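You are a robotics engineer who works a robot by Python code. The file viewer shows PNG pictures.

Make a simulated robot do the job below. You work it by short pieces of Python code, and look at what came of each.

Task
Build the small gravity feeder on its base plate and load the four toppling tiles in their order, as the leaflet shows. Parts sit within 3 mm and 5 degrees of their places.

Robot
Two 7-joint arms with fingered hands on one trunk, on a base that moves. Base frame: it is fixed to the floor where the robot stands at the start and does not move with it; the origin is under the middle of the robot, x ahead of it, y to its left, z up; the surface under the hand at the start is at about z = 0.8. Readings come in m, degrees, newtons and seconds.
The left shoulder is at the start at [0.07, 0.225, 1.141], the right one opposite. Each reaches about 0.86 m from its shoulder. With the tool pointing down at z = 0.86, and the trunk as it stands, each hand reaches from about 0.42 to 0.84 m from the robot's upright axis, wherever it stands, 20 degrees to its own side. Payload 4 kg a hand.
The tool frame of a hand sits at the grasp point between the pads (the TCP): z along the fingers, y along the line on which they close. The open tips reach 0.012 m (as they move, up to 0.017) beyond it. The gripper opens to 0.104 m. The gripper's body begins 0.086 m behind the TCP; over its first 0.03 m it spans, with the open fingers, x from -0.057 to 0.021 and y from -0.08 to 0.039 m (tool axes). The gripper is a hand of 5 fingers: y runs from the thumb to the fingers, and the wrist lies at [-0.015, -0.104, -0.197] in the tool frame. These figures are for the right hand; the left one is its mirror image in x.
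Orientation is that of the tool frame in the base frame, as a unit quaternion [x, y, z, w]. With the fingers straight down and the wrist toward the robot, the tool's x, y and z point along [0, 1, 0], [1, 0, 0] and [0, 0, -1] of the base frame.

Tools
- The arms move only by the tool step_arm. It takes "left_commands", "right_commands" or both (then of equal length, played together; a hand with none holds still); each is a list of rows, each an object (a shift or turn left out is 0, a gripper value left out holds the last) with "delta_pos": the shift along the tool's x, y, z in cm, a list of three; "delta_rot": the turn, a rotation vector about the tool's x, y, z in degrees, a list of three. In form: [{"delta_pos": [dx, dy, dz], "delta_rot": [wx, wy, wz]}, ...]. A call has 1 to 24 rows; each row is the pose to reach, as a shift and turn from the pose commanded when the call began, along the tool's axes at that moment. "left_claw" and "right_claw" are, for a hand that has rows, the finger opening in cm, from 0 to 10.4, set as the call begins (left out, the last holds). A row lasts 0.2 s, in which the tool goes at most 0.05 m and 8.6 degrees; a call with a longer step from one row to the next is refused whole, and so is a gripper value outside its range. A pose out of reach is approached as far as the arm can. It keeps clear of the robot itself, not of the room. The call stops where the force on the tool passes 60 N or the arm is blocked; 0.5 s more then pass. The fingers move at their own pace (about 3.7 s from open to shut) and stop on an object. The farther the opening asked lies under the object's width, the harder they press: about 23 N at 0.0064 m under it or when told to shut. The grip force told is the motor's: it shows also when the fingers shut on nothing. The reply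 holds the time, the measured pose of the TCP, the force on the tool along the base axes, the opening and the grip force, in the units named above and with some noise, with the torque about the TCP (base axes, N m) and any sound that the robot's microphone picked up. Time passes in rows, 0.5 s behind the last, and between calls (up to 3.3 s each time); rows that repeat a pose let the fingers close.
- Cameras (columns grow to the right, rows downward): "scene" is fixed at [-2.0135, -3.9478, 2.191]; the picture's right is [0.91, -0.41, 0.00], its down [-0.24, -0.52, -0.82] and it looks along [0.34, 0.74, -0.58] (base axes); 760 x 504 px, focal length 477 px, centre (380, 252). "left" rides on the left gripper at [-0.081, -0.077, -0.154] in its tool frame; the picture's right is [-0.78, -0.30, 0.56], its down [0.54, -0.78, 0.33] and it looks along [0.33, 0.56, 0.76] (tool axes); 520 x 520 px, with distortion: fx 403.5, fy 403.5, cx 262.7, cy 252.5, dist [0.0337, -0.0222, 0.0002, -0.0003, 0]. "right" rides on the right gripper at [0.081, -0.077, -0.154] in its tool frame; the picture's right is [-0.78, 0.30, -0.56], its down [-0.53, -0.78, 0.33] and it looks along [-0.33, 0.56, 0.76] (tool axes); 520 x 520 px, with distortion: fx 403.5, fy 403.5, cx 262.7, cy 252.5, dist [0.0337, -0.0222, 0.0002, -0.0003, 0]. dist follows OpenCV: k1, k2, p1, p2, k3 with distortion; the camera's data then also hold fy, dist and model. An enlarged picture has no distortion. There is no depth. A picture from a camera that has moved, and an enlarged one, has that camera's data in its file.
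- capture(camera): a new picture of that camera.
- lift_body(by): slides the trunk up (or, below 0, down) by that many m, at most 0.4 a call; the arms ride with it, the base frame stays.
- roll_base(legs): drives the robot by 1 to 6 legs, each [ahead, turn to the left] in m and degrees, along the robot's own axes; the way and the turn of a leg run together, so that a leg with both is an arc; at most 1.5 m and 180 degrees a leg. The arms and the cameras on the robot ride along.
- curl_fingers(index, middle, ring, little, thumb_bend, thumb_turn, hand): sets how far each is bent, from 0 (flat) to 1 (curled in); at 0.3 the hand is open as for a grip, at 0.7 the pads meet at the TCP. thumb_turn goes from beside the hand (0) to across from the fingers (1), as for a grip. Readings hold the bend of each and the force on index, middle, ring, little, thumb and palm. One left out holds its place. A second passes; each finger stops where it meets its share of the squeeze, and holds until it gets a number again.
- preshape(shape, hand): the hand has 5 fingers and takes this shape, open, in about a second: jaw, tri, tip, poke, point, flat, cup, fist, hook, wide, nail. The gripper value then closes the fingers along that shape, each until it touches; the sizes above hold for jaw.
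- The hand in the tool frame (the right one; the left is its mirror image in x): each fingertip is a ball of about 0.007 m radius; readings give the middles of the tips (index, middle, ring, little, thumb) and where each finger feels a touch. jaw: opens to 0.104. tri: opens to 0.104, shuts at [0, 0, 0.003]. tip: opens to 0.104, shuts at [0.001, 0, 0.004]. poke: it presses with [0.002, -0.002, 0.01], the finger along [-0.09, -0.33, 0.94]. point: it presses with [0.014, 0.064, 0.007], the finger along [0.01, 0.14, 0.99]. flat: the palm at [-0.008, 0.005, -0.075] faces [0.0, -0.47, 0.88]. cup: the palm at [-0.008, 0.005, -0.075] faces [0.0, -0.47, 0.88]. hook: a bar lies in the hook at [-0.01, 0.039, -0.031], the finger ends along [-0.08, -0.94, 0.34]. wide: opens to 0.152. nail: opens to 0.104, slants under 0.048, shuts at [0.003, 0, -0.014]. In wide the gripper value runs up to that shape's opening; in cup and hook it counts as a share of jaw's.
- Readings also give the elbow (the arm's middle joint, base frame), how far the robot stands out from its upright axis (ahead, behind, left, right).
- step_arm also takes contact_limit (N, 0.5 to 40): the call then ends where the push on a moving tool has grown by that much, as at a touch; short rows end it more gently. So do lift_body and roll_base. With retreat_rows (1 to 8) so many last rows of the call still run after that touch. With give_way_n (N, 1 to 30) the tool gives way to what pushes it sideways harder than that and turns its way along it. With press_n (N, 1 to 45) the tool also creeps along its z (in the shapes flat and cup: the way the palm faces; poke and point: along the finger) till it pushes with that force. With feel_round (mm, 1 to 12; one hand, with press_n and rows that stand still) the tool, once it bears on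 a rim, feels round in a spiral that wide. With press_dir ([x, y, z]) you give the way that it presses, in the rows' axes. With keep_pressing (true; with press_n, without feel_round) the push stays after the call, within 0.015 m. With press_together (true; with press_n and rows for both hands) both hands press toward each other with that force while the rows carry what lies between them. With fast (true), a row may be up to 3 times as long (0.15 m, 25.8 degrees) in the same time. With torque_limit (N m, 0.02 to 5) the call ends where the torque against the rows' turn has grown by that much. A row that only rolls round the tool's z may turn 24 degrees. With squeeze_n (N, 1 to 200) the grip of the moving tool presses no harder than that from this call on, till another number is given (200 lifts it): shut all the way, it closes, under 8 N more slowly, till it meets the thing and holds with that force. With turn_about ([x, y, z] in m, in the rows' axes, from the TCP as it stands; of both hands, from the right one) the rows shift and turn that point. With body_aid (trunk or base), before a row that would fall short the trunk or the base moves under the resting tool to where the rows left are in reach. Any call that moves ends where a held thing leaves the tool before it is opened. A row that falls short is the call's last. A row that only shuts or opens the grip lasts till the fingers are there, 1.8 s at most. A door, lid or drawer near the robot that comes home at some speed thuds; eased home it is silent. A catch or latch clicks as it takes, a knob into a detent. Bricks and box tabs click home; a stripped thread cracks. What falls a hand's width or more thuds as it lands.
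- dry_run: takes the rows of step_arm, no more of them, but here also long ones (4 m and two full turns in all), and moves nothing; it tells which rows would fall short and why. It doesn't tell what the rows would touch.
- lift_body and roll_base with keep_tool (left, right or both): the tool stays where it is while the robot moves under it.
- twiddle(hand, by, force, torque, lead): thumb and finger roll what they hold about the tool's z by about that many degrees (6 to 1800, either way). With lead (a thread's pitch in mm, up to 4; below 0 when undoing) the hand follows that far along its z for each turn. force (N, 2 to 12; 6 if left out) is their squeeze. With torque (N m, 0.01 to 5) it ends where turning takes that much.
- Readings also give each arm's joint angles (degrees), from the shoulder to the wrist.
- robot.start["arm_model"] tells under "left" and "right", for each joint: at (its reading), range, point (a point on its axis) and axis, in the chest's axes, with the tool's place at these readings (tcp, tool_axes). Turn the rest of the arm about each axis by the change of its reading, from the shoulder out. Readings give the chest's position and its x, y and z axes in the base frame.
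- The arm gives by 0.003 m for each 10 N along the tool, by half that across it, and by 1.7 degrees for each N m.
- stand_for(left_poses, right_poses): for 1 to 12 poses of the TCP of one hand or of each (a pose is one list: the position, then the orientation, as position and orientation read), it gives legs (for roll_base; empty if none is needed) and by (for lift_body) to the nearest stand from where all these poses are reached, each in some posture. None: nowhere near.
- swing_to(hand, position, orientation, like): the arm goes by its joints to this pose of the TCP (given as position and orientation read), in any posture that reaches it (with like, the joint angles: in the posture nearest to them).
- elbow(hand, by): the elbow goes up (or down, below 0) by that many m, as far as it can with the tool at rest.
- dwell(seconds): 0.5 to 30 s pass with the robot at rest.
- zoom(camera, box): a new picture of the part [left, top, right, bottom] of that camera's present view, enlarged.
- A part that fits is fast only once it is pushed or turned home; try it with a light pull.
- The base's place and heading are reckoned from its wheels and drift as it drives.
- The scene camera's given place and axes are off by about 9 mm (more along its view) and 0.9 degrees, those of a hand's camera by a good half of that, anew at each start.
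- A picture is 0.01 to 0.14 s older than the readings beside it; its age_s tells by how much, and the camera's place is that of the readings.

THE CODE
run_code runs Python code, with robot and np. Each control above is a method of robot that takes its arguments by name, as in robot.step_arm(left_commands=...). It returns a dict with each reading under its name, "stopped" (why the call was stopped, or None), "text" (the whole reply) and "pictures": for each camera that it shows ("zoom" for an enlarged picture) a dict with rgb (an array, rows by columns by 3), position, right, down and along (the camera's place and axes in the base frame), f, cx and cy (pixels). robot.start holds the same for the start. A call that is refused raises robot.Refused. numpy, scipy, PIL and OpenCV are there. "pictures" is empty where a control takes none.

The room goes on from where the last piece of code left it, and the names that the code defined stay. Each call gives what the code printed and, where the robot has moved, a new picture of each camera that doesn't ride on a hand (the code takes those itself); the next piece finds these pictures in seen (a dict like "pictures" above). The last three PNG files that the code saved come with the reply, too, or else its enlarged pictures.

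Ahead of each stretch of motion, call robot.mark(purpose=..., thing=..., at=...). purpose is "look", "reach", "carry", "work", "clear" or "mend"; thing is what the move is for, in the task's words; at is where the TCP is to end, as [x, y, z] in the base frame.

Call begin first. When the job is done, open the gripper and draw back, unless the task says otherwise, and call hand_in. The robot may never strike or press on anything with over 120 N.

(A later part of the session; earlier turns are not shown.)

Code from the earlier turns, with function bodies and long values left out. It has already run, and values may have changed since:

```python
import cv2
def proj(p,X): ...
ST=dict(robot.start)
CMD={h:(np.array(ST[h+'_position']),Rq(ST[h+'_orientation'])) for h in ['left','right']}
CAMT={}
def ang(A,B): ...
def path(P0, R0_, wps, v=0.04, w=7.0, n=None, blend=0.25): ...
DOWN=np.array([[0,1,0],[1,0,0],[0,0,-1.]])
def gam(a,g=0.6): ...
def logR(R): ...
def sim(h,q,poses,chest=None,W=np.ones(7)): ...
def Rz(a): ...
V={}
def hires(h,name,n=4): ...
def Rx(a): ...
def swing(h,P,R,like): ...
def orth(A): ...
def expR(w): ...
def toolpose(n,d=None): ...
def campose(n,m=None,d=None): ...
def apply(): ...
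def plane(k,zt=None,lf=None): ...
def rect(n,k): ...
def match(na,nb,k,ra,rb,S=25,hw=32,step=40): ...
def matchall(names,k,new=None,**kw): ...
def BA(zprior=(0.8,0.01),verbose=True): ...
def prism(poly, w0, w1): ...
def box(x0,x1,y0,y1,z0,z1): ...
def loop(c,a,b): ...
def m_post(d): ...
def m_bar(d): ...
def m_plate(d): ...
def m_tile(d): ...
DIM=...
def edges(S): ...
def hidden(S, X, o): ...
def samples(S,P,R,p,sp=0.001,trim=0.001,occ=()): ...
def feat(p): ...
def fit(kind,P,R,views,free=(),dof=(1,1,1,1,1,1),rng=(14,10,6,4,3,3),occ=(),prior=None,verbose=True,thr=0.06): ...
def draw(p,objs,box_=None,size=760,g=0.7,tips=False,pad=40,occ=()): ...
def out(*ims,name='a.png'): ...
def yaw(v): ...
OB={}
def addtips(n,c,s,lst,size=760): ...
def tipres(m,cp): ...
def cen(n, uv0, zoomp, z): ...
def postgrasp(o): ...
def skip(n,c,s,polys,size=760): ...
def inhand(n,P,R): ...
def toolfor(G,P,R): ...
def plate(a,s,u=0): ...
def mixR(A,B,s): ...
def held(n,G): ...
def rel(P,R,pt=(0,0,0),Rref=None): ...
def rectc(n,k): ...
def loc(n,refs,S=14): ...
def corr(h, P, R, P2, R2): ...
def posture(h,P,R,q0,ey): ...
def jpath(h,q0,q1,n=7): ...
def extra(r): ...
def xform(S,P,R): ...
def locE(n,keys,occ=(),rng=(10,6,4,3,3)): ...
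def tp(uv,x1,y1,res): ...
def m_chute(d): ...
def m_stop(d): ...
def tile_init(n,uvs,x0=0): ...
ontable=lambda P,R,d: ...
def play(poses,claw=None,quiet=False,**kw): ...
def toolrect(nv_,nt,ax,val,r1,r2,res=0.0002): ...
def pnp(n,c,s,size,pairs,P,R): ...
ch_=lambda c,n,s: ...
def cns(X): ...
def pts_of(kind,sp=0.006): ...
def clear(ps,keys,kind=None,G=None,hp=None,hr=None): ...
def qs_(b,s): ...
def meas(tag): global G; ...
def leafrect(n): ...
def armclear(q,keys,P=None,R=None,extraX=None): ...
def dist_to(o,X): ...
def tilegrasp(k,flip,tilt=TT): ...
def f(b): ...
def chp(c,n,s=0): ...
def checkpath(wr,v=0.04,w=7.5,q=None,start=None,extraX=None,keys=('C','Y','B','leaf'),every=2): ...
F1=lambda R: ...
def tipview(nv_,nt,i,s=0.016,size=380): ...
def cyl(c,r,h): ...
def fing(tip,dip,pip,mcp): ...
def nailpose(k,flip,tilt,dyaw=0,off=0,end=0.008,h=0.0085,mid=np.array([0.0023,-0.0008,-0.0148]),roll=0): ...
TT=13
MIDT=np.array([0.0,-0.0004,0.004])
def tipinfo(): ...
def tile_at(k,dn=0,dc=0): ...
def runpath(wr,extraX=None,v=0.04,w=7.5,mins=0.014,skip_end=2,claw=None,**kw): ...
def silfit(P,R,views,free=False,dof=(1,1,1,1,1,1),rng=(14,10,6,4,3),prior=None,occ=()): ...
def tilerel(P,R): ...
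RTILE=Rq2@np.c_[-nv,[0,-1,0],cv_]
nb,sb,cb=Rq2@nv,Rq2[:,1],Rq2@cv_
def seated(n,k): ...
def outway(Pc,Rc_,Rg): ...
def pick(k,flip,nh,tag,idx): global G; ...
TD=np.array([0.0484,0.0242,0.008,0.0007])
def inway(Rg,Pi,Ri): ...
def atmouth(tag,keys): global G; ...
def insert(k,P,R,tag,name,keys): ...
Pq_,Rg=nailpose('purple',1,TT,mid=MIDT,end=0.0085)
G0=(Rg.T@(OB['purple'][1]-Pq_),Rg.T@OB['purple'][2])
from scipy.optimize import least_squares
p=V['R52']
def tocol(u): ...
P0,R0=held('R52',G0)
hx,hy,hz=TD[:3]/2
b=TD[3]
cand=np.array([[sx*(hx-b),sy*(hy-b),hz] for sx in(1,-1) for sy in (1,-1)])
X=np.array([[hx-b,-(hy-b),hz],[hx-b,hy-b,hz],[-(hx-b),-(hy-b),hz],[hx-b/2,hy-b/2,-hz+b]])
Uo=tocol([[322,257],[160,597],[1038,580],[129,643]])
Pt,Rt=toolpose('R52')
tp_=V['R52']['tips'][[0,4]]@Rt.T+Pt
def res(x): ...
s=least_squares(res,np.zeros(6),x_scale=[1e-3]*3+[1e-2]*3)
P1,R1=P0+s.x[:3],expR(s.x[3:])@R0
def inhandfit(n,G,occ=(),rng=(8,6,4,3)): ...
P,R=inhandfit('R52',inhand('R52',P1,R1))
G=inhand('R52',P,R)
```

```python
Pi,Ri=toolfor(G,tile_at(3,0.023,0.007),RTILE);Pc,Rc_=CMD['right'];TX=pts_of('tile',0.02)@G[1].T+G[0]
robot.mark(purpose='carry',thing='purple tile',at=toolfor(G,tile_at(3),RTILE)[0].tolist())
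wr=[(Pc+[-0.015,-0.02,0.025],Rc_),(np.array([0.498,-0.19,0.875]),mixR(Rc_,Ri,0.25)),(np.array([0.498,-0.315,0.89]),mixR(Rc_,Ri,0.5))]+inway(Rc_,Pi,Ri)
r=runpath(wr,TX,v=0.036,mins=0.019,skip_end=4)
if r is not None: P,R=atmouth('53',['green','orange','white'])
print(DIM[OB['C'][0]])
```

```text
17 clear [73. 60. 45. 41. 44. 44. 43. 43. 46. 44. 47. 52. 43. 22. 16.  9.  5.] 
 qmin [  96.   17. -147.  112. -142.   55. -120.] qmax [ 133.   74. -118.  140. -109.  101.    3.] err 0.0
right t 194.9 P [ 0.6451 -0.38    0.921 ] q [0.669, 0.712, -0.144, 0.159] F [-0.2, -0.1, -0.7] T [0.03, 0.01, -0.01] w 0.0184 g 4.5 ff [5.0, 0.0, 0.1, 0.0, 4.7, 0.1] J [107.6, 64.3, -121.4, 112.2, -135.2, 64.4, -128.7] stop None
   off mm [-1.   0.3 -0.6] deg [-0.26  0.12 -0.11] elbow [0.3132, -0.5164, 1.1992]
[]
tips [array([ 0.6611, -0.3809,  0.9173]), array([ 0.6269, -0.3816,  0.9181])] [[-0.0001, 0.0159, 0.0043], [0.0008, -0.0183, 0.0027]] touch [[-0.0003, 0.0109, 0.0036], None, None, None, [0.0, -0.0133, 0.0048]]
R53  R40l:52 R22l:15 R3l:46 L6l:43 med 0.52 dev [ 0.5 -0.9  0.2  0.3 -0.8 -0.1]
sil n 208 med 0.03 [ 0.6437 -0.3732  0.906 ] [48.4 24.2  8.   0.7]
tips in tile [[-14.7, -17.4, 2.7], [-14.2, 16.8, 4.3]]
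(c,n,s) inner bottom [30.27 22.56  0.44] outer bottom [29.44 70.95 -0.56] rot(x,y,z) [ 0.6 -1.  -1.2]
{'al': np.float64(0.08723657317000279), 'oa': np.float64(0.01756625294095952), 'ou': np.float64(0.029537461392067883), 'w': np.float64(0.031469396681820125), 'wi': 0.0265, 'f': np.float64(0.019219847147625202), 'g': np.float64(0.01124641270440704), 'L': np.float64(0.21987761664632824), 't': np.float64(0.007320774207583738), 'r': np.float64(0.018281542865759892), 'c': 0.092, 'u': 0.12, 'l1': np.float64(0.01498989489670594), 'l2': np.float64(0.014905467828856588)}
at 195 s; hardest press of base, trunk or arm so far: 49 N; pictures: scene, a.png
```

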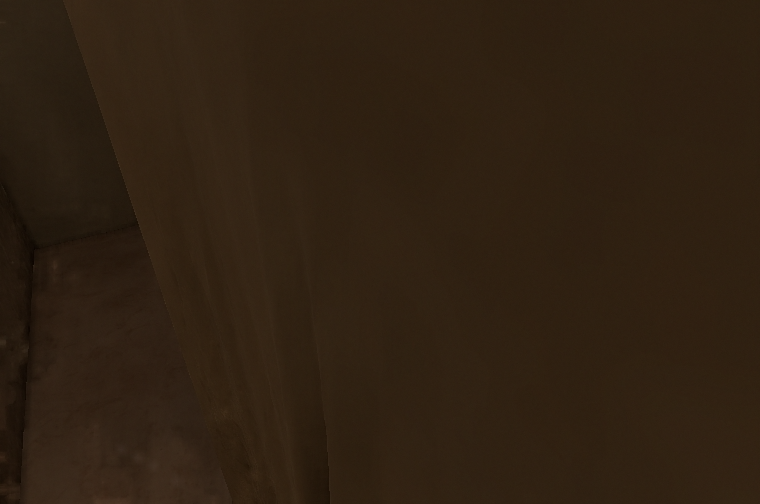

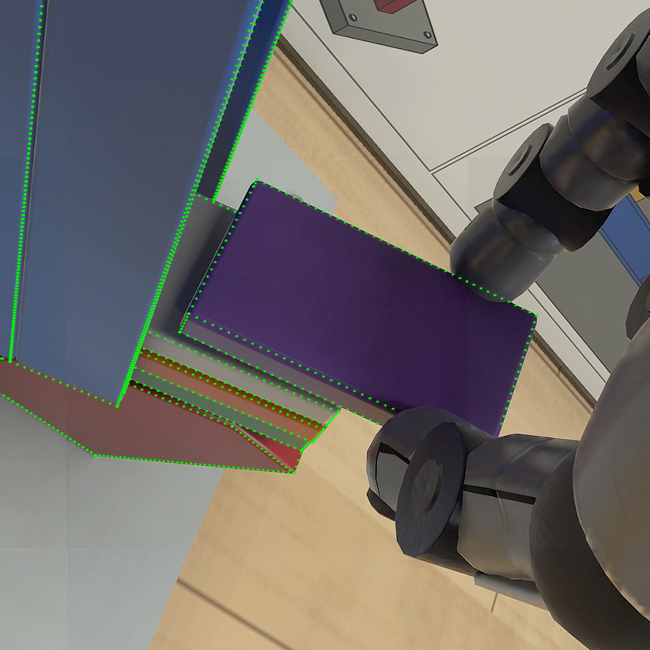

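```python
print(insert(3,P,R,'54','purple',['green','orange','white']))
```

```text
right t 196.6 P [ 0.6437 -0.3662  0.9049] q [0.66, 0.718, -0.151, 0.163] F [0.0, -0.2, 1.1] T [0.0, 0.04, -0.04] w 0.0189 g 5.0 ff [5.2, 0.0, 0.1, 0.0, 5.2, 0.0] J [105.9, 61.7, -123.0, 112.4, -137.7, 64.1, -125.5] stop None
   off mm [-1.5  0.1  1.3] deg [-0.21  0.34 -0.25] elbow [0.3276, -0.5067, 1.1959]
[]
R54  R40l:15 R3l:17 L6l:18 med 0.55 dev [ 0.7 -0.3 -0.2  1.8 -0.9  2.4]
sil n 99 med 0.05 [ 0.6425 -0.3593  0.8895] [48.4 24.2  8.   0.7]
tips in tile [[-14.4, -17.1, 3.1], [-14.5, 17.9, 4.3]]
(c,n,s) inner bottom [26.6   1.32 -0.26] outer bottom [25.72 49.71  0.06] rot(x,y,z) [ 0.  -1.   0.4]
(c,n,s) inner bottom [26.4   1.09 -0.43] outer bottom [26.26 49.49 -0.31] rot(x,y,z) [ 0.2 -0.2  0.1]
right t 198.4 P [ 0.6444 -0.368   0.9043] q [0.66, 0.718, -0.151, 0.163] F [0.5, -0.6, -0.6] T [0.0, -0.01, 0.02] w 0.0337 g 0.1 ff [0.0, 0.0, 0.0, 0.0, 0.0, 0.1] J [105.9, 61.8, -123.0, 112.4, -137.8, 64.1, -125.6] stop None
   off mm [-0.8 -1.7  0.7] deg [-0.21  0.34 -0.25] elbow [0.3276, -0.5067, 1.1959]
[]
R54b  R40l:16 R3l:18 L6l:19 med 0.47 dev [ 0.2  0.9  0.2  1.8 -0.9  2.3]
sil n 122 med 0.57 [ 0.6436 -0.3606  0.8878] [48.4 24.2  8.   0.7]
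(c,n,s) inner bottom [23.93  1.35  0.62] outer bottom [24.   49.75  1.23] rot(x,y,z) [-0.1  0.1  0.7]
True
at 198 s; hardest press of base, trunk or arm so far: 49 N; pictures: scene, a.png
```

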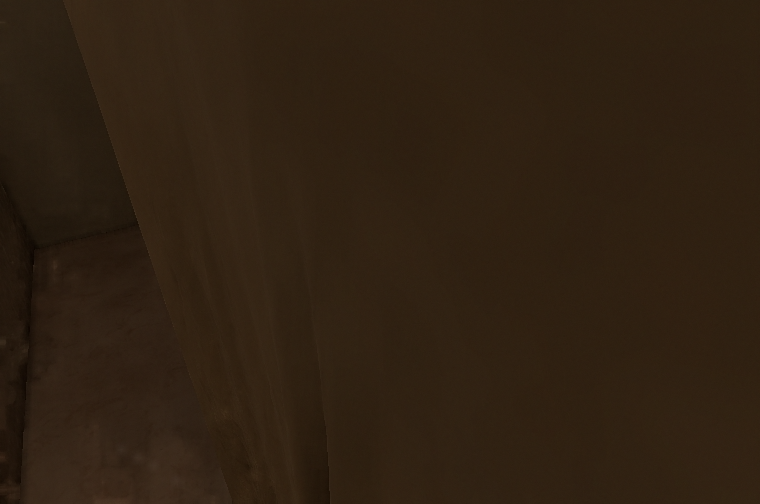

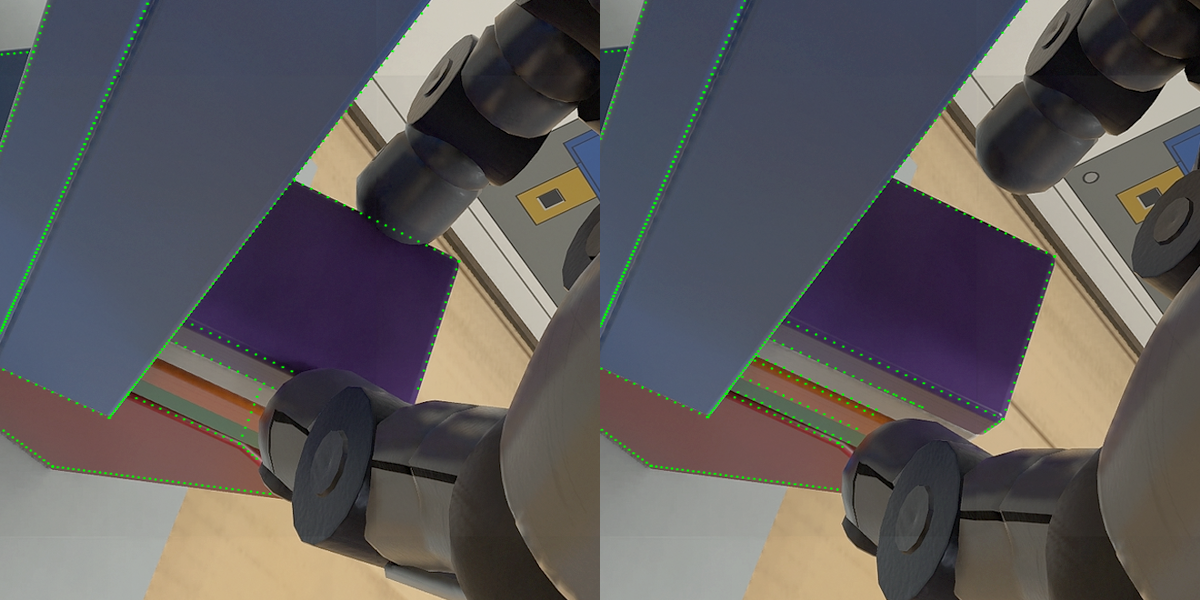

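```python
print(list(OB.keys()))
cc,A=CAMT['right'];p=V['R54b']
def view(Pt,Rt,X):
    y=((X-Pt)@Rt-cc)@A.T;return (y[:,:2]/y[:,2:]*p['f']+[p['cx'],p['cy']]).round(0)
def wpts(k):
    kind,P,R=OB[k];return pts_of(kind,0.02)@R.T+P
Pc,Rc_=CMD['right']
for Pe,Re in [(np.array([0.54,-0.45,0.98]),Rz(50)@DOWN),(np.array([0.56,-0.48,0.98]),Rz(-35)@Rc_),(np.array([0.58,-0.48,0.98]),Rz(15)@Rc_),(np.array([0.58,-0.49,0.97]),Rz(30)@Rc_),(np.array([0.58,-0.48,0.98]),Rc_)]:
    print(Pe,round(ang(Re,Rc_)))
    for k in('C','Y','S','purple'):
        U=view(Pe,Re,wpts(k));print('  ',k,U.min(0),U.max(0))
out(draw('R54b',[],box_=(1040,1040,1040),size=520))
```

```text
['A', 'B', 'Y', 'plate', 'C', 'S', 'green', 'white', 'purple', 'orange']
[ 0.54 -0.45  0.98] 51
   C [ 820. -316.] [1389.  966.]
   Y [724. 112.] [1259.  378.]
   S [879. 930.] [1144. 1156.]
   purple [960. 787.] [1197.  934.]
[ 0.56 -0.48  0.98] 35
   C [-2402793. -1798378.] [223709. 179115.]
   Y [-22524.  -9241.] [-3707.   339.]
   S [-602.  325.] [ -7. 680.]
   purple [-842.  116.] [-136.  473.]
[ 0.58 -0.48  0.98] 15
   C [  -61. -3107.] [907. 494.]
   Y [ -710. -1547.] [ 587. -616.]
   S [139. 401.] [567. 721.]
   purple [235. 189.] [625. 474.]
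[ 0.58 -0.49  0.97] 30
   C [  246. -1933.] [1382.  470.]
   Y [  108. -1218.] [ 946. -360.]
   S [340. 425.] [711. 708.]
   purple [483. 225.] [811. 462.]
[ 0.58 -0.48  0.98] 0
   C [-2502. -7767.] [228. 488.]
   Y [-2315. -2233.] [  47. -894.]
   S [-78. 345.] [419. 701.]
   purple [-56. 111.] [427. 447.]
at 198 s; hardest press of base, trunk or arm so far: 49 N; pictures: a.png
```

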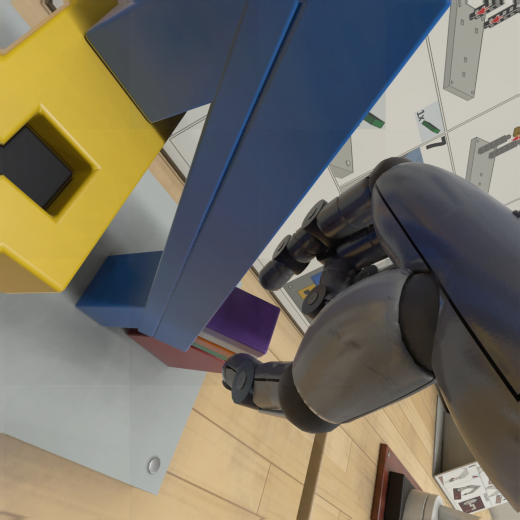

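```python
Pe,Re=np.array([0.54,-0.46,0.98]),Rz(45)@DOWN
robot.mark(purpose='clear',thing='gravity feeder',at=Pe.tolist())
wr=[(Pc+nb*0.018+cb*0.012,Rc_),(Pc+nb*0.045+cb*0.025-sb*0.015,mixR(Rc_,Re,0.1)),(Pe,Re)]
r=runpath(wr,claw=8.0,v=0.03)
if r is not None:
    hires('right','R55');loc('R55',['R40','R22','R3','L6'])
    objs=[OB[k] for k in('A','B','Y','C','S','green','orange','white','purple')]
    out(draw('R55',[],box_=(1000,700,750),size=900),draw('R55',objs,box_=(1000,700,750),size=900))
```

```text
10 clear [ 20.  37.  58.  67.  77.  86.  93.  98. 102. 103.] 
 qmin [ 107.   62. -147.  112. -137.   44. -172.] qmax [ 141.   83. -121.  132.  -98.   64. -127.] err 0.1967
NOT RUN right hand would fall short: row 3 (row 3: joint 3, 7 at its end (1 is at the shoulder); short by 0.074 m and 26.0 degrees; another posture of the arm reaches the last pose; with body_aid the robot looks for a place from which the rows are in reach)
right fingertips at the last pose, as now bent (base frame): [[0.558, -0.443, 0.977], [0.543, -0.47, 1.028], [0.553, -0.483, 1.037], [0.56, -0.492, 1.043], [0.521, -0.479, 0.978]]
at 198 s; hardest press of base, trunk or arm so far: 49 N; pictures: scene
```

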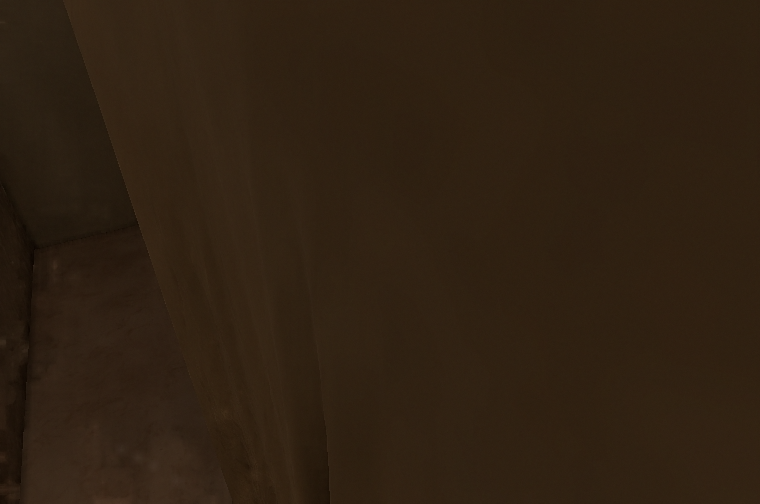

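```python
import itertools
W={k:wpts(k) for k in('C','Y','S','purple')}
cands=[]
for x,y,z,yw,f in itertools.product((0.52,0.55,0.58),(-0.42,-0.45,-0.48),(0.92,0.95),(0,15,30),(0,0.5,1)):
    Pe=np.array([x,y,z]);Re=Rz(yw)@mixR(Rc_,Rz(5)@DOWN,f)
    U={k:view(Pe,Re,W[k]) for k in W}
    m=min(U[k].min() for k in('Y','S','purple'))
    if m<-100: continue
    wr=[(Pc+nb*0.018+cb*0.012,Rc_),(Pc+nb*0.04+cb*0.02-sb*0.015,mixR(Rc_,Re,0.1)),(Pe,Re)]
    ps=path(Pc,Rc_,wr,0.03,7.5);o=sim('right',ST['right_joint angles'],ps)
    err=max(x_[2] for x_ in o)
    if err<1e-3: cands.append((m,Pe,yw,f,o[-1][0].round(0),round(ang(Re,Rc_))))
for c_ in sorted(cands,key=lambda c:-c[0])[:25]:print(c_)
```

```text
at 198 s; hardest press of base, trunk or arm so far: 49 N; pictures: none, as the robot has not moved
```

```python
cands=[]
for x,y,z,yw,f in itertools.product((0.50,0.54,0.58),(-0.39,-0.43,-0.47),(0.88,0.91,0.94),(0,15,30),(0,0.5,1)):
    Pe=np.array([x,y,z]);Re=Rz(yw)@mixR(Rc_,Rz(5)@DOWN,f)
    U={k:view(Pe,Re,W[k]) for k in W}
    m=min(U[k].min() for k in('S','purple'))
    if m<250: continue
    wr=[(Pc+nb*0.018+cb*0.012,Rc_),(Pc+nb*0.04+cb*0.02-sb*0.015,mixR(Rc_,Re,0.1)),(Pe,Re)]
    ps=path(Pc,Rc_,wr,0.03,7.5);o=sim('right',ST['right_joint angles'],ps)
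    err=max(x_[2] for x_ in o)
    if err<2e-3: cands.append((U['Y'].min(),m,Pe,yw,f,o[-1][0].round(0),round(ang(Re,Rc_))))
for c_ in sorted(cands,key=lambda c:-c[0])[:30]:print(c_)
```

```text
(np.float64(20.0), np.float64(739.0), array([ 0.5 , -0.39,  0.94]), 30, 0, array([  62.,  103.,  -74.,  137., -125.,   42., -172.]), 30)
(np.float64(-60.0), np.float64(735.0), array([ 0.54, -0.39,  0.94]), 30, 0, array([  41.,   96.,  -52.,  130., -124.,   43., -172.]), 30)
(np.float64(-74.0), np.float64(716.0), array([ 0.5 , -0.39,  0.91]), 30, 0, array([  85.,  101., -101.,  136., -132.,   43., -172.]), 30)
(np.float64(-181.0), np.float64(743.0), array([ 0.54, -0.39,  0.91]), 30, 0, array([  93.,   94., -107.,  129., -130.,   44., -172.]), 30)
(np.float64(-181.0), np.float64(654.0), array([ 0.58, -0.39,  0.94]), 15, 0.5, array([ 116.,   85., -122.,  119., -115.,   51., -161.]), 20)
(np.float64(-183.0), np.float64(688.0), array([ 0.54, -0.39,  0.94]), 15, 0.5, array([ 118.,   93., -122.,  127., -116.,   55., -163.]), 20)
(np.float64(-185.0), np.float64(689.0), array([ 0.5 , -0.39,  0.88]), 30, 0, array([ 108.,  101., -127.,  134., -138.,   42., -172.]), 30)
(np.float64(-185.0), np.float64(611.0), array([ 0.5 , -0.39,  0.94]), 15, 0.5, array([ 118.,  101., -120.,  133., -117.,   58., -165.]), 20)
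(np.float64(-234.0), np.float64(767.0), array([ 0.58, -0.39,  0.91]), 15, 1, array([ 115.,   85., -127.,  111.,  -97.,   42., -172.]), 30)
(np.float64(-240.0), np.float64(661.0), array([ 0.54, -0.39,  0.94]), 0, 1, array([ 116.,   93., -120.,  124., -112.,   55., -148.]), 25)
(np.float64(-243.0), np.float64(695.0), array([ 0.58, -0.39,  0.94]), 0, 1, array([ 115.,   86., -120.,  117., -110.,   52., -147.]), 25)
(np.float64(-248.0), np.float64(663.0), array([ 0.54, -0.39,  0.91]), 15, 1, array([ 111.,   93., -120.,  118., -100.,   46., -172.]), 30)
(np.float64(-252.0), np.float64(557.0), array([ 0.5 , -0.39,  0.94]), 15, 0, array([ 117.,   99., -123.,  140., -136.,   63., -157.]), 15)
(np.float64(-258.0), np.float64(577.0), array([ 0.5 , -0.39,  0.91]), 15, 1, array([  85.,  100.,  -96.,  125., -101.,   44., -172.]), 30)
(np.float64(-272.0), np.float64(626.0), array([ 0.54, -0.39,  0.94]), 15, 0, array([ 116.,   90., -124.,  133., -135.,   60., -153.]), 15)
(np.float64(-297.0), np.float64(551.0), array([ 0.58, -0.39,  0.94]), 15, 0, array([ 115.,   83., -124.,  126., -133.,   57., -151.]), 15)
(np.float64(-311.0), np.float64(536.0), array([ 0.5 , -0.39,  0.94]), 0, 1, array([ 117.,  102., -119.,  130., -113.,   59., -151.]), 25)
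(np.float64(-319.0), np.float64(552.0), array([ 0.5 , -0.39,  0.91]), 15, 0.5, array([ 114.,  101., -123.,  132., -123.,   53., -163.]), 20)
(np.float64(-327.0), np.float64(715.0), array([ 0.54, -0.39,  0.88]), 30, 0, array([ 110.,   93., -129.,  128., -137.,   41., -168.]), 30)
(np.float64(-334.0), np.float64(629.0), array([ 0.54, -0.39,  0.91]), 15, 0.5, array([ 114.,   92., -124.,  126., -122.,   50., -159.]), 20)
(np.float64(-339.0), np.float64(710.0), array([ 0.58, -0.39,  0.91]), 30, 0, array([ 113.,   87., -127.,  122., -128.,   42., -171.]), 30)
(np.float64(-349.0), np.float64(522.0), array([ 0.5 , -0.39,  0.91]), 15, 0, array([ 112.,   97., -127.,  139., -143.,   59., -152.]), 15)
(np.float64(-353.0), np.float64(723.0), array([ 0.58, -0.39,  0.91]), 15, 0.5, array([ 113.,   84., -124.,  119., -120.,   46., -158.]), 20)
(np.float64(-388.0), np.float64(586.0), array([ 0.58, -0.39,  0.94]), 0, 0.5, array([ 115.,   82., -121.,  122., -125.,   60., -139.]), 13)
(np.float64(-391.0), np.float64(722.0), array([ 0.58, -0.39,  0.91]), 0, 1, array([ 111.,   85., -122.,  116., -114.,   47., -145.]), 25)
(np.float64(-399.0), np.float64(591.0), array([ 0.54, -0.39,  0.91]), 15, 0, array([ 112.,   89., -127.,  132., -141.,   57., -148.]), 15)
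(np.float64(-437.0), np.float64(509.0), array([ 0.5 , -0.43,  0.91]), 30, 0, array([  44.,  106.,  -67.,  130., -128.,   29., -172.]), 30)
(np.float64(-442.0), np.float64(424.0), array([ 0.5 , -0.43,  0.94]), 15, 0.5, array([  82.,  103.,  -89.,  128., -110.,   48., -172.]), 20)
(np.float64(-446.0), np.float64(485.0), array([ 0.5 , -0.39,  0.88]), 15, 1, array([ 105.,  100., -120.,  124., -105.,   42., -172.]), 30)
(np.float64(-452.0), np.float64(583.0), array([ 0.54, -0.39,  0.94]), 0, 0.5, array([ 116.,   89., -121.,  129., -127.,   63., -140.]), 13)
at 198 s; hardest press of base, trunk or arm so far: 49 N; pictures: none, as the robot has not moved
```

```python
Pe,Re=np.array([0.525,-0.385,0.945]),Rz(14)@mixR(Rc_,Rz(5)@DOWN,0.5)
robot.mark(purpose='clear',thing='gravity feeder',at=Pe.tolist())
wr=[(Pc+nb*0.018+cb*0.012,Rc_),(Pc+nb*0.032+cb*0.028-sb*0.015,mixR(Rc_,Re,0.1)),(Pe,Re)]
r=runpath(wr,claw=8.0,v=0.03)
if r is not None:
    hires('right','R55');loc('R55',['R40','R22','R3','L6'])
    objs=[OB[k] for k in('A','B','Y','C','S','green','orange','white','purple')]
    out(draw('R55',[],box_=(850,700,700),size=800),draw('R55',objs,box_=(850,700,700),size=800))
```

```text
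8 clear [19. 34. 46. 45. 45. 45. 52. 58.] 
 qmin [ 107.   62. -123.  112. -137.   57. -161.] qmax [ 118.   95. -121.  130. -117.   65. -126.] err 0.0
right t 200.3 P [ 0.5243 -0.3867  0.9463] q [0.578, 0.808, -0.064, 0.092] F [-0.6, 0.0, -0.3] T [0.01, -0.02, -0.01] w 0.0825 g 0.1 ff [0.0, 0.0, 0.1, 0.1, 0.1, 0.0] J [114.7, 95.3, -117.4, 130.4, -117.5, 57.4, -160.5] stop None
   off mm [-0.7 -1.7  1.3] deg [-0.11 -0.08 -0.15] elbow [0.1513, -0.5509, 1.1438]
[]
R55  R3t:10 L6t:9 R40l:34 R22l:21 R3l:64 L6l:66 med 0.49 dev [-0.1  0.9 -0.5  0.2 -2.3  2.9]
at 200 s; hardest press of base, trunk or arm so far: 49 N; pictures: scene, a.png
```

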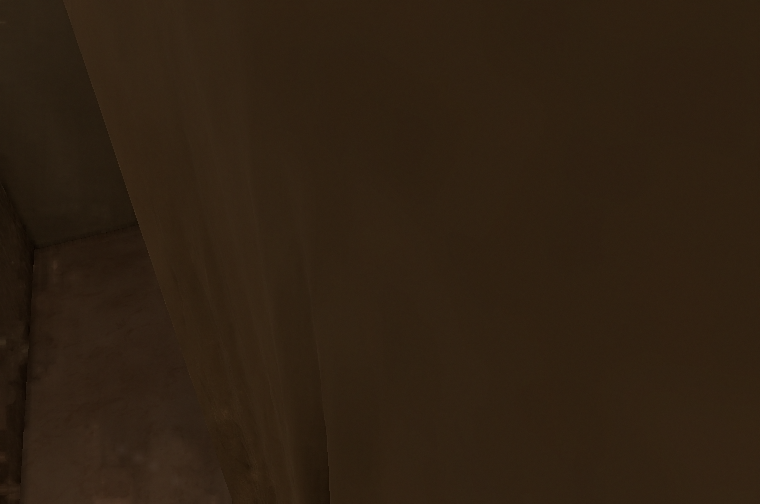

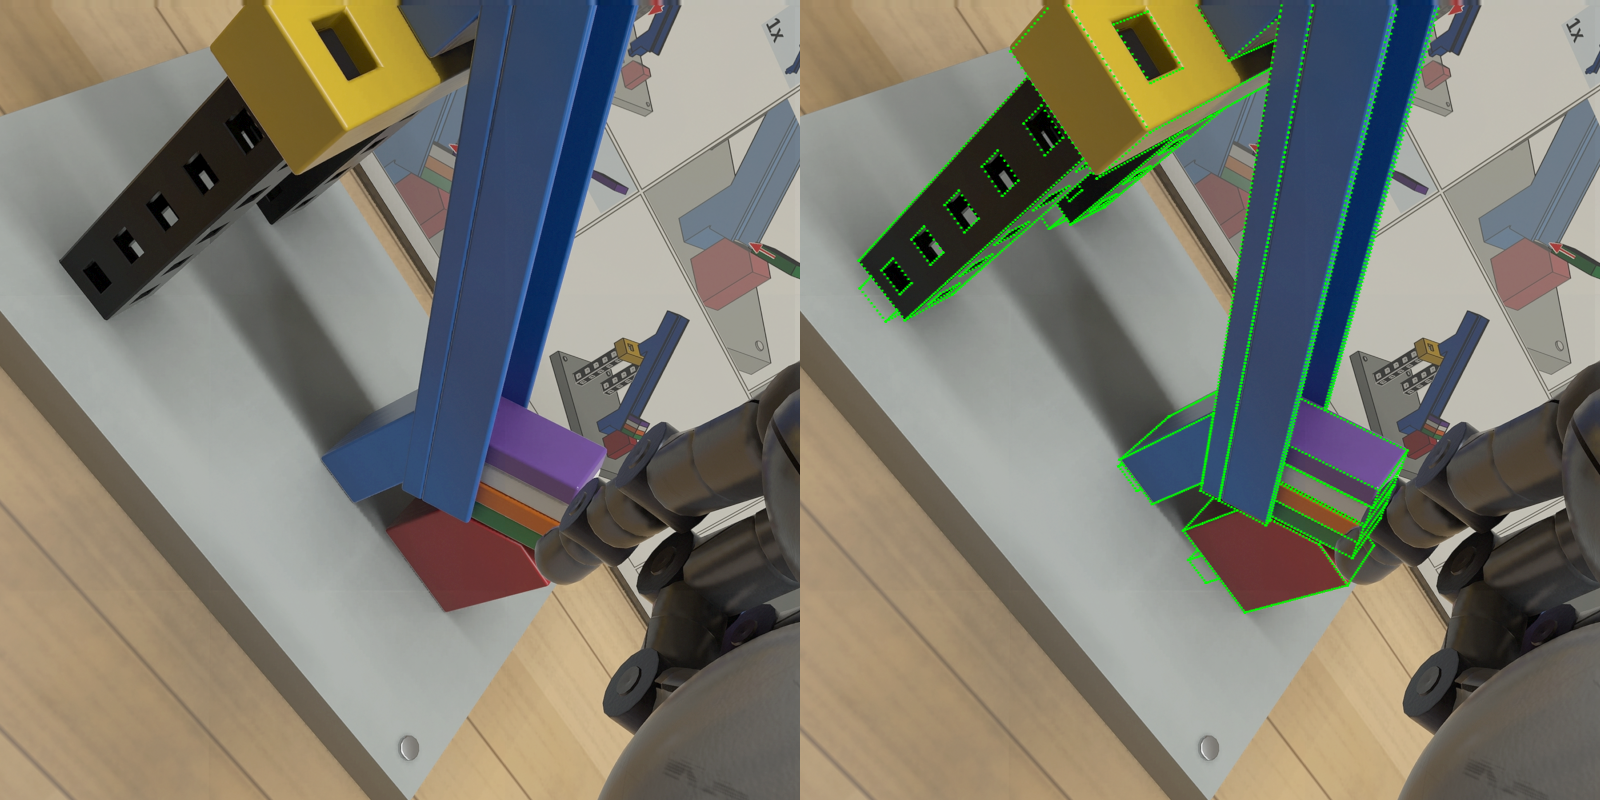

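```python
for i,k in enumerate(['green','orange','white','purple']):
    print(k,((OB[k][1]-tile_at(i))*1e3).round(1),round(ang(OB[k][2],RTILE),1))
hires('left','L56');loc('L56',['L22'])
z=robot.zoom(camera='right',box=[265,125,355,215])['pictures']['zoom']['rgb']
z=cv2.resize(np.asarray(z).astype(np.uint8),(650,650),interpolation=cv2.INTER_CUBIC)
out(draw('R55',[],box_=(1000,860,260),size=650),gam(z,0.7),draw('L56',[OB[k] for k in('Y','C')],size=650,pad=90))
```

```text
green [ 1.  -0.2  1.1] 0.3
orange [ 0.5 -0.5  1.2] 0.3
white [ 1.1 -0.4  1.4] 0.4
purple [ 1.  -0.7  1.5] 0.7
L56  L22t:84 L22l:232 med 0.25 dev [ 0.2 -1.5  0.7  0.9 -0.3 -0.6]
at 200 s; hardest press of base, trunk or arm so far: 49 N; pictures: a.png
```

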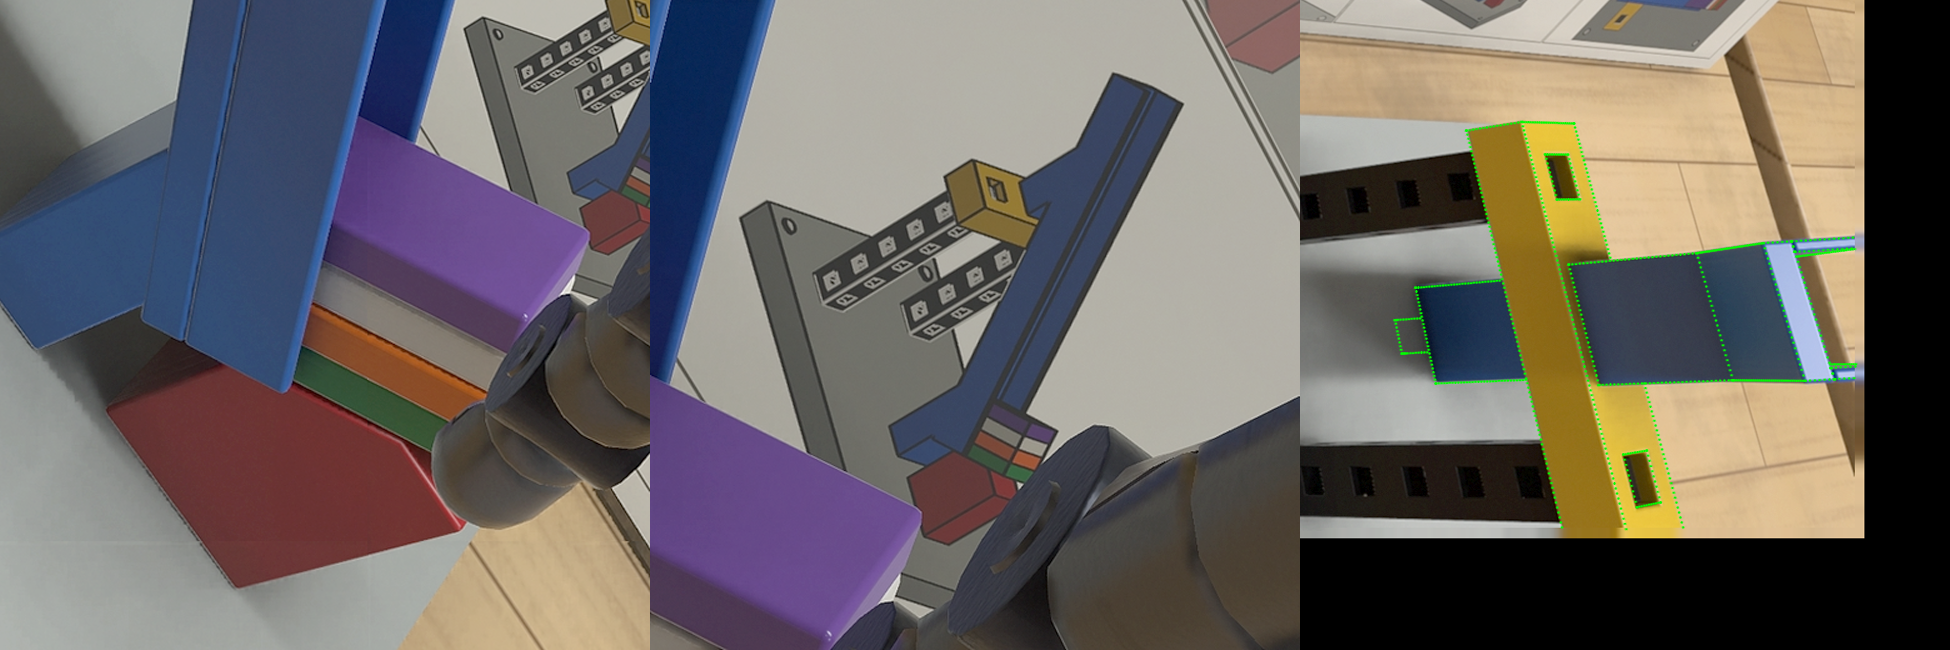

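```python
_,Pp,Rp=OB['plate']
for k in('A','B','Y','S','C','green','orange','white','purple'):
    print(k,((OB[k][1]-Pp)@Rp*1e3).round(1))
print('nominal',[((tile_at(i)-Pp)@Rp*1e3).round(1) for i in range(4)])
print(DIM[OB['S'][0]])
out(draw('R55',[OB[k] for k in('C','S','green','orange','white','purple')],box_=(1000,860,200),size=800),
    draw('R55',[OB['C'],OB['S']]+[('tile',tile_at(i),RTILE) for i in range(4)],box_=(1000,860,200),size=800))
```

```text
A [-0.3 39.9 50. ]
B [  0.2 -40.3  50. ]
Y [  0.2   0.2 109.9]
S [136.3  -0.2   0. ]
C [91.9 -0.4  0. ]
green [126.    0.4  48.6]
orange [121.1  -0.   54.8]
white [116.    0.6  61.2]
purple [111.1   0.4  67.4]
nominal [array([125.8,  -0.6,  47.5]), array([120.6,  -0.5,  53.6]), array([115.5,  -0.5,  59.7]), array([110.3,  -0.5,  65.9])]
{'a0': np.float64(-0.01996322159488337), 'a1': np.float64(0.019783788966281808), 'H': np.float64(0.052292165851400695), 'af': np.float64(0.0017619985465666618), 'h': np.float64(0.03417113936298407), 'w': np.float64(0.02309564485509465), 'g': np.float64(0.011517498007124356), 'l': np.float64(0.014940728608392451)}
at 200 s; hardest press of base, trunk or arm so far: 49 N; pictures: a.png
```

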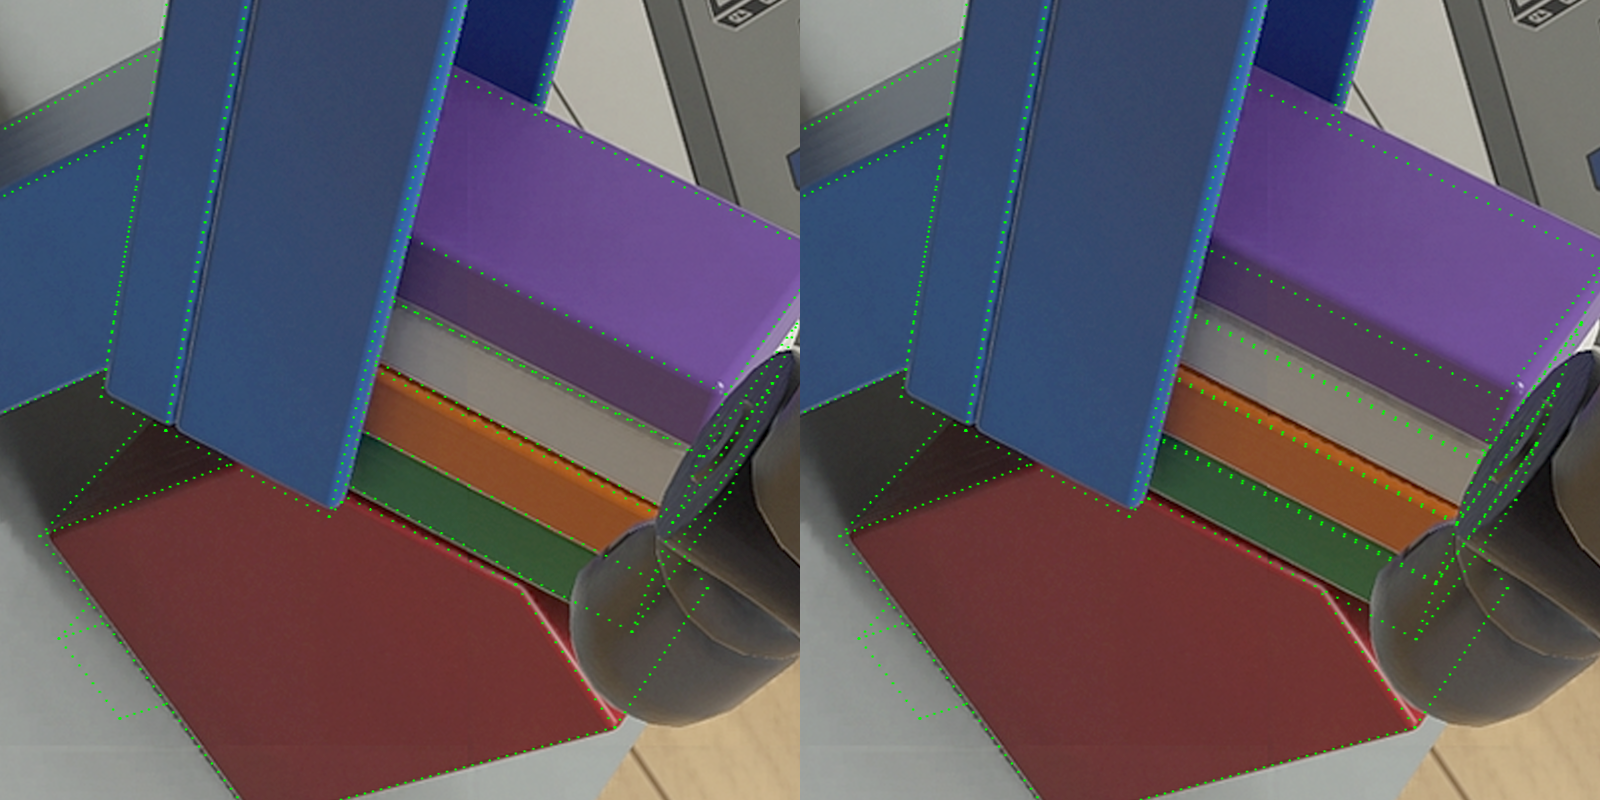

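Request:
hand_in()

```text
Handed in.
```

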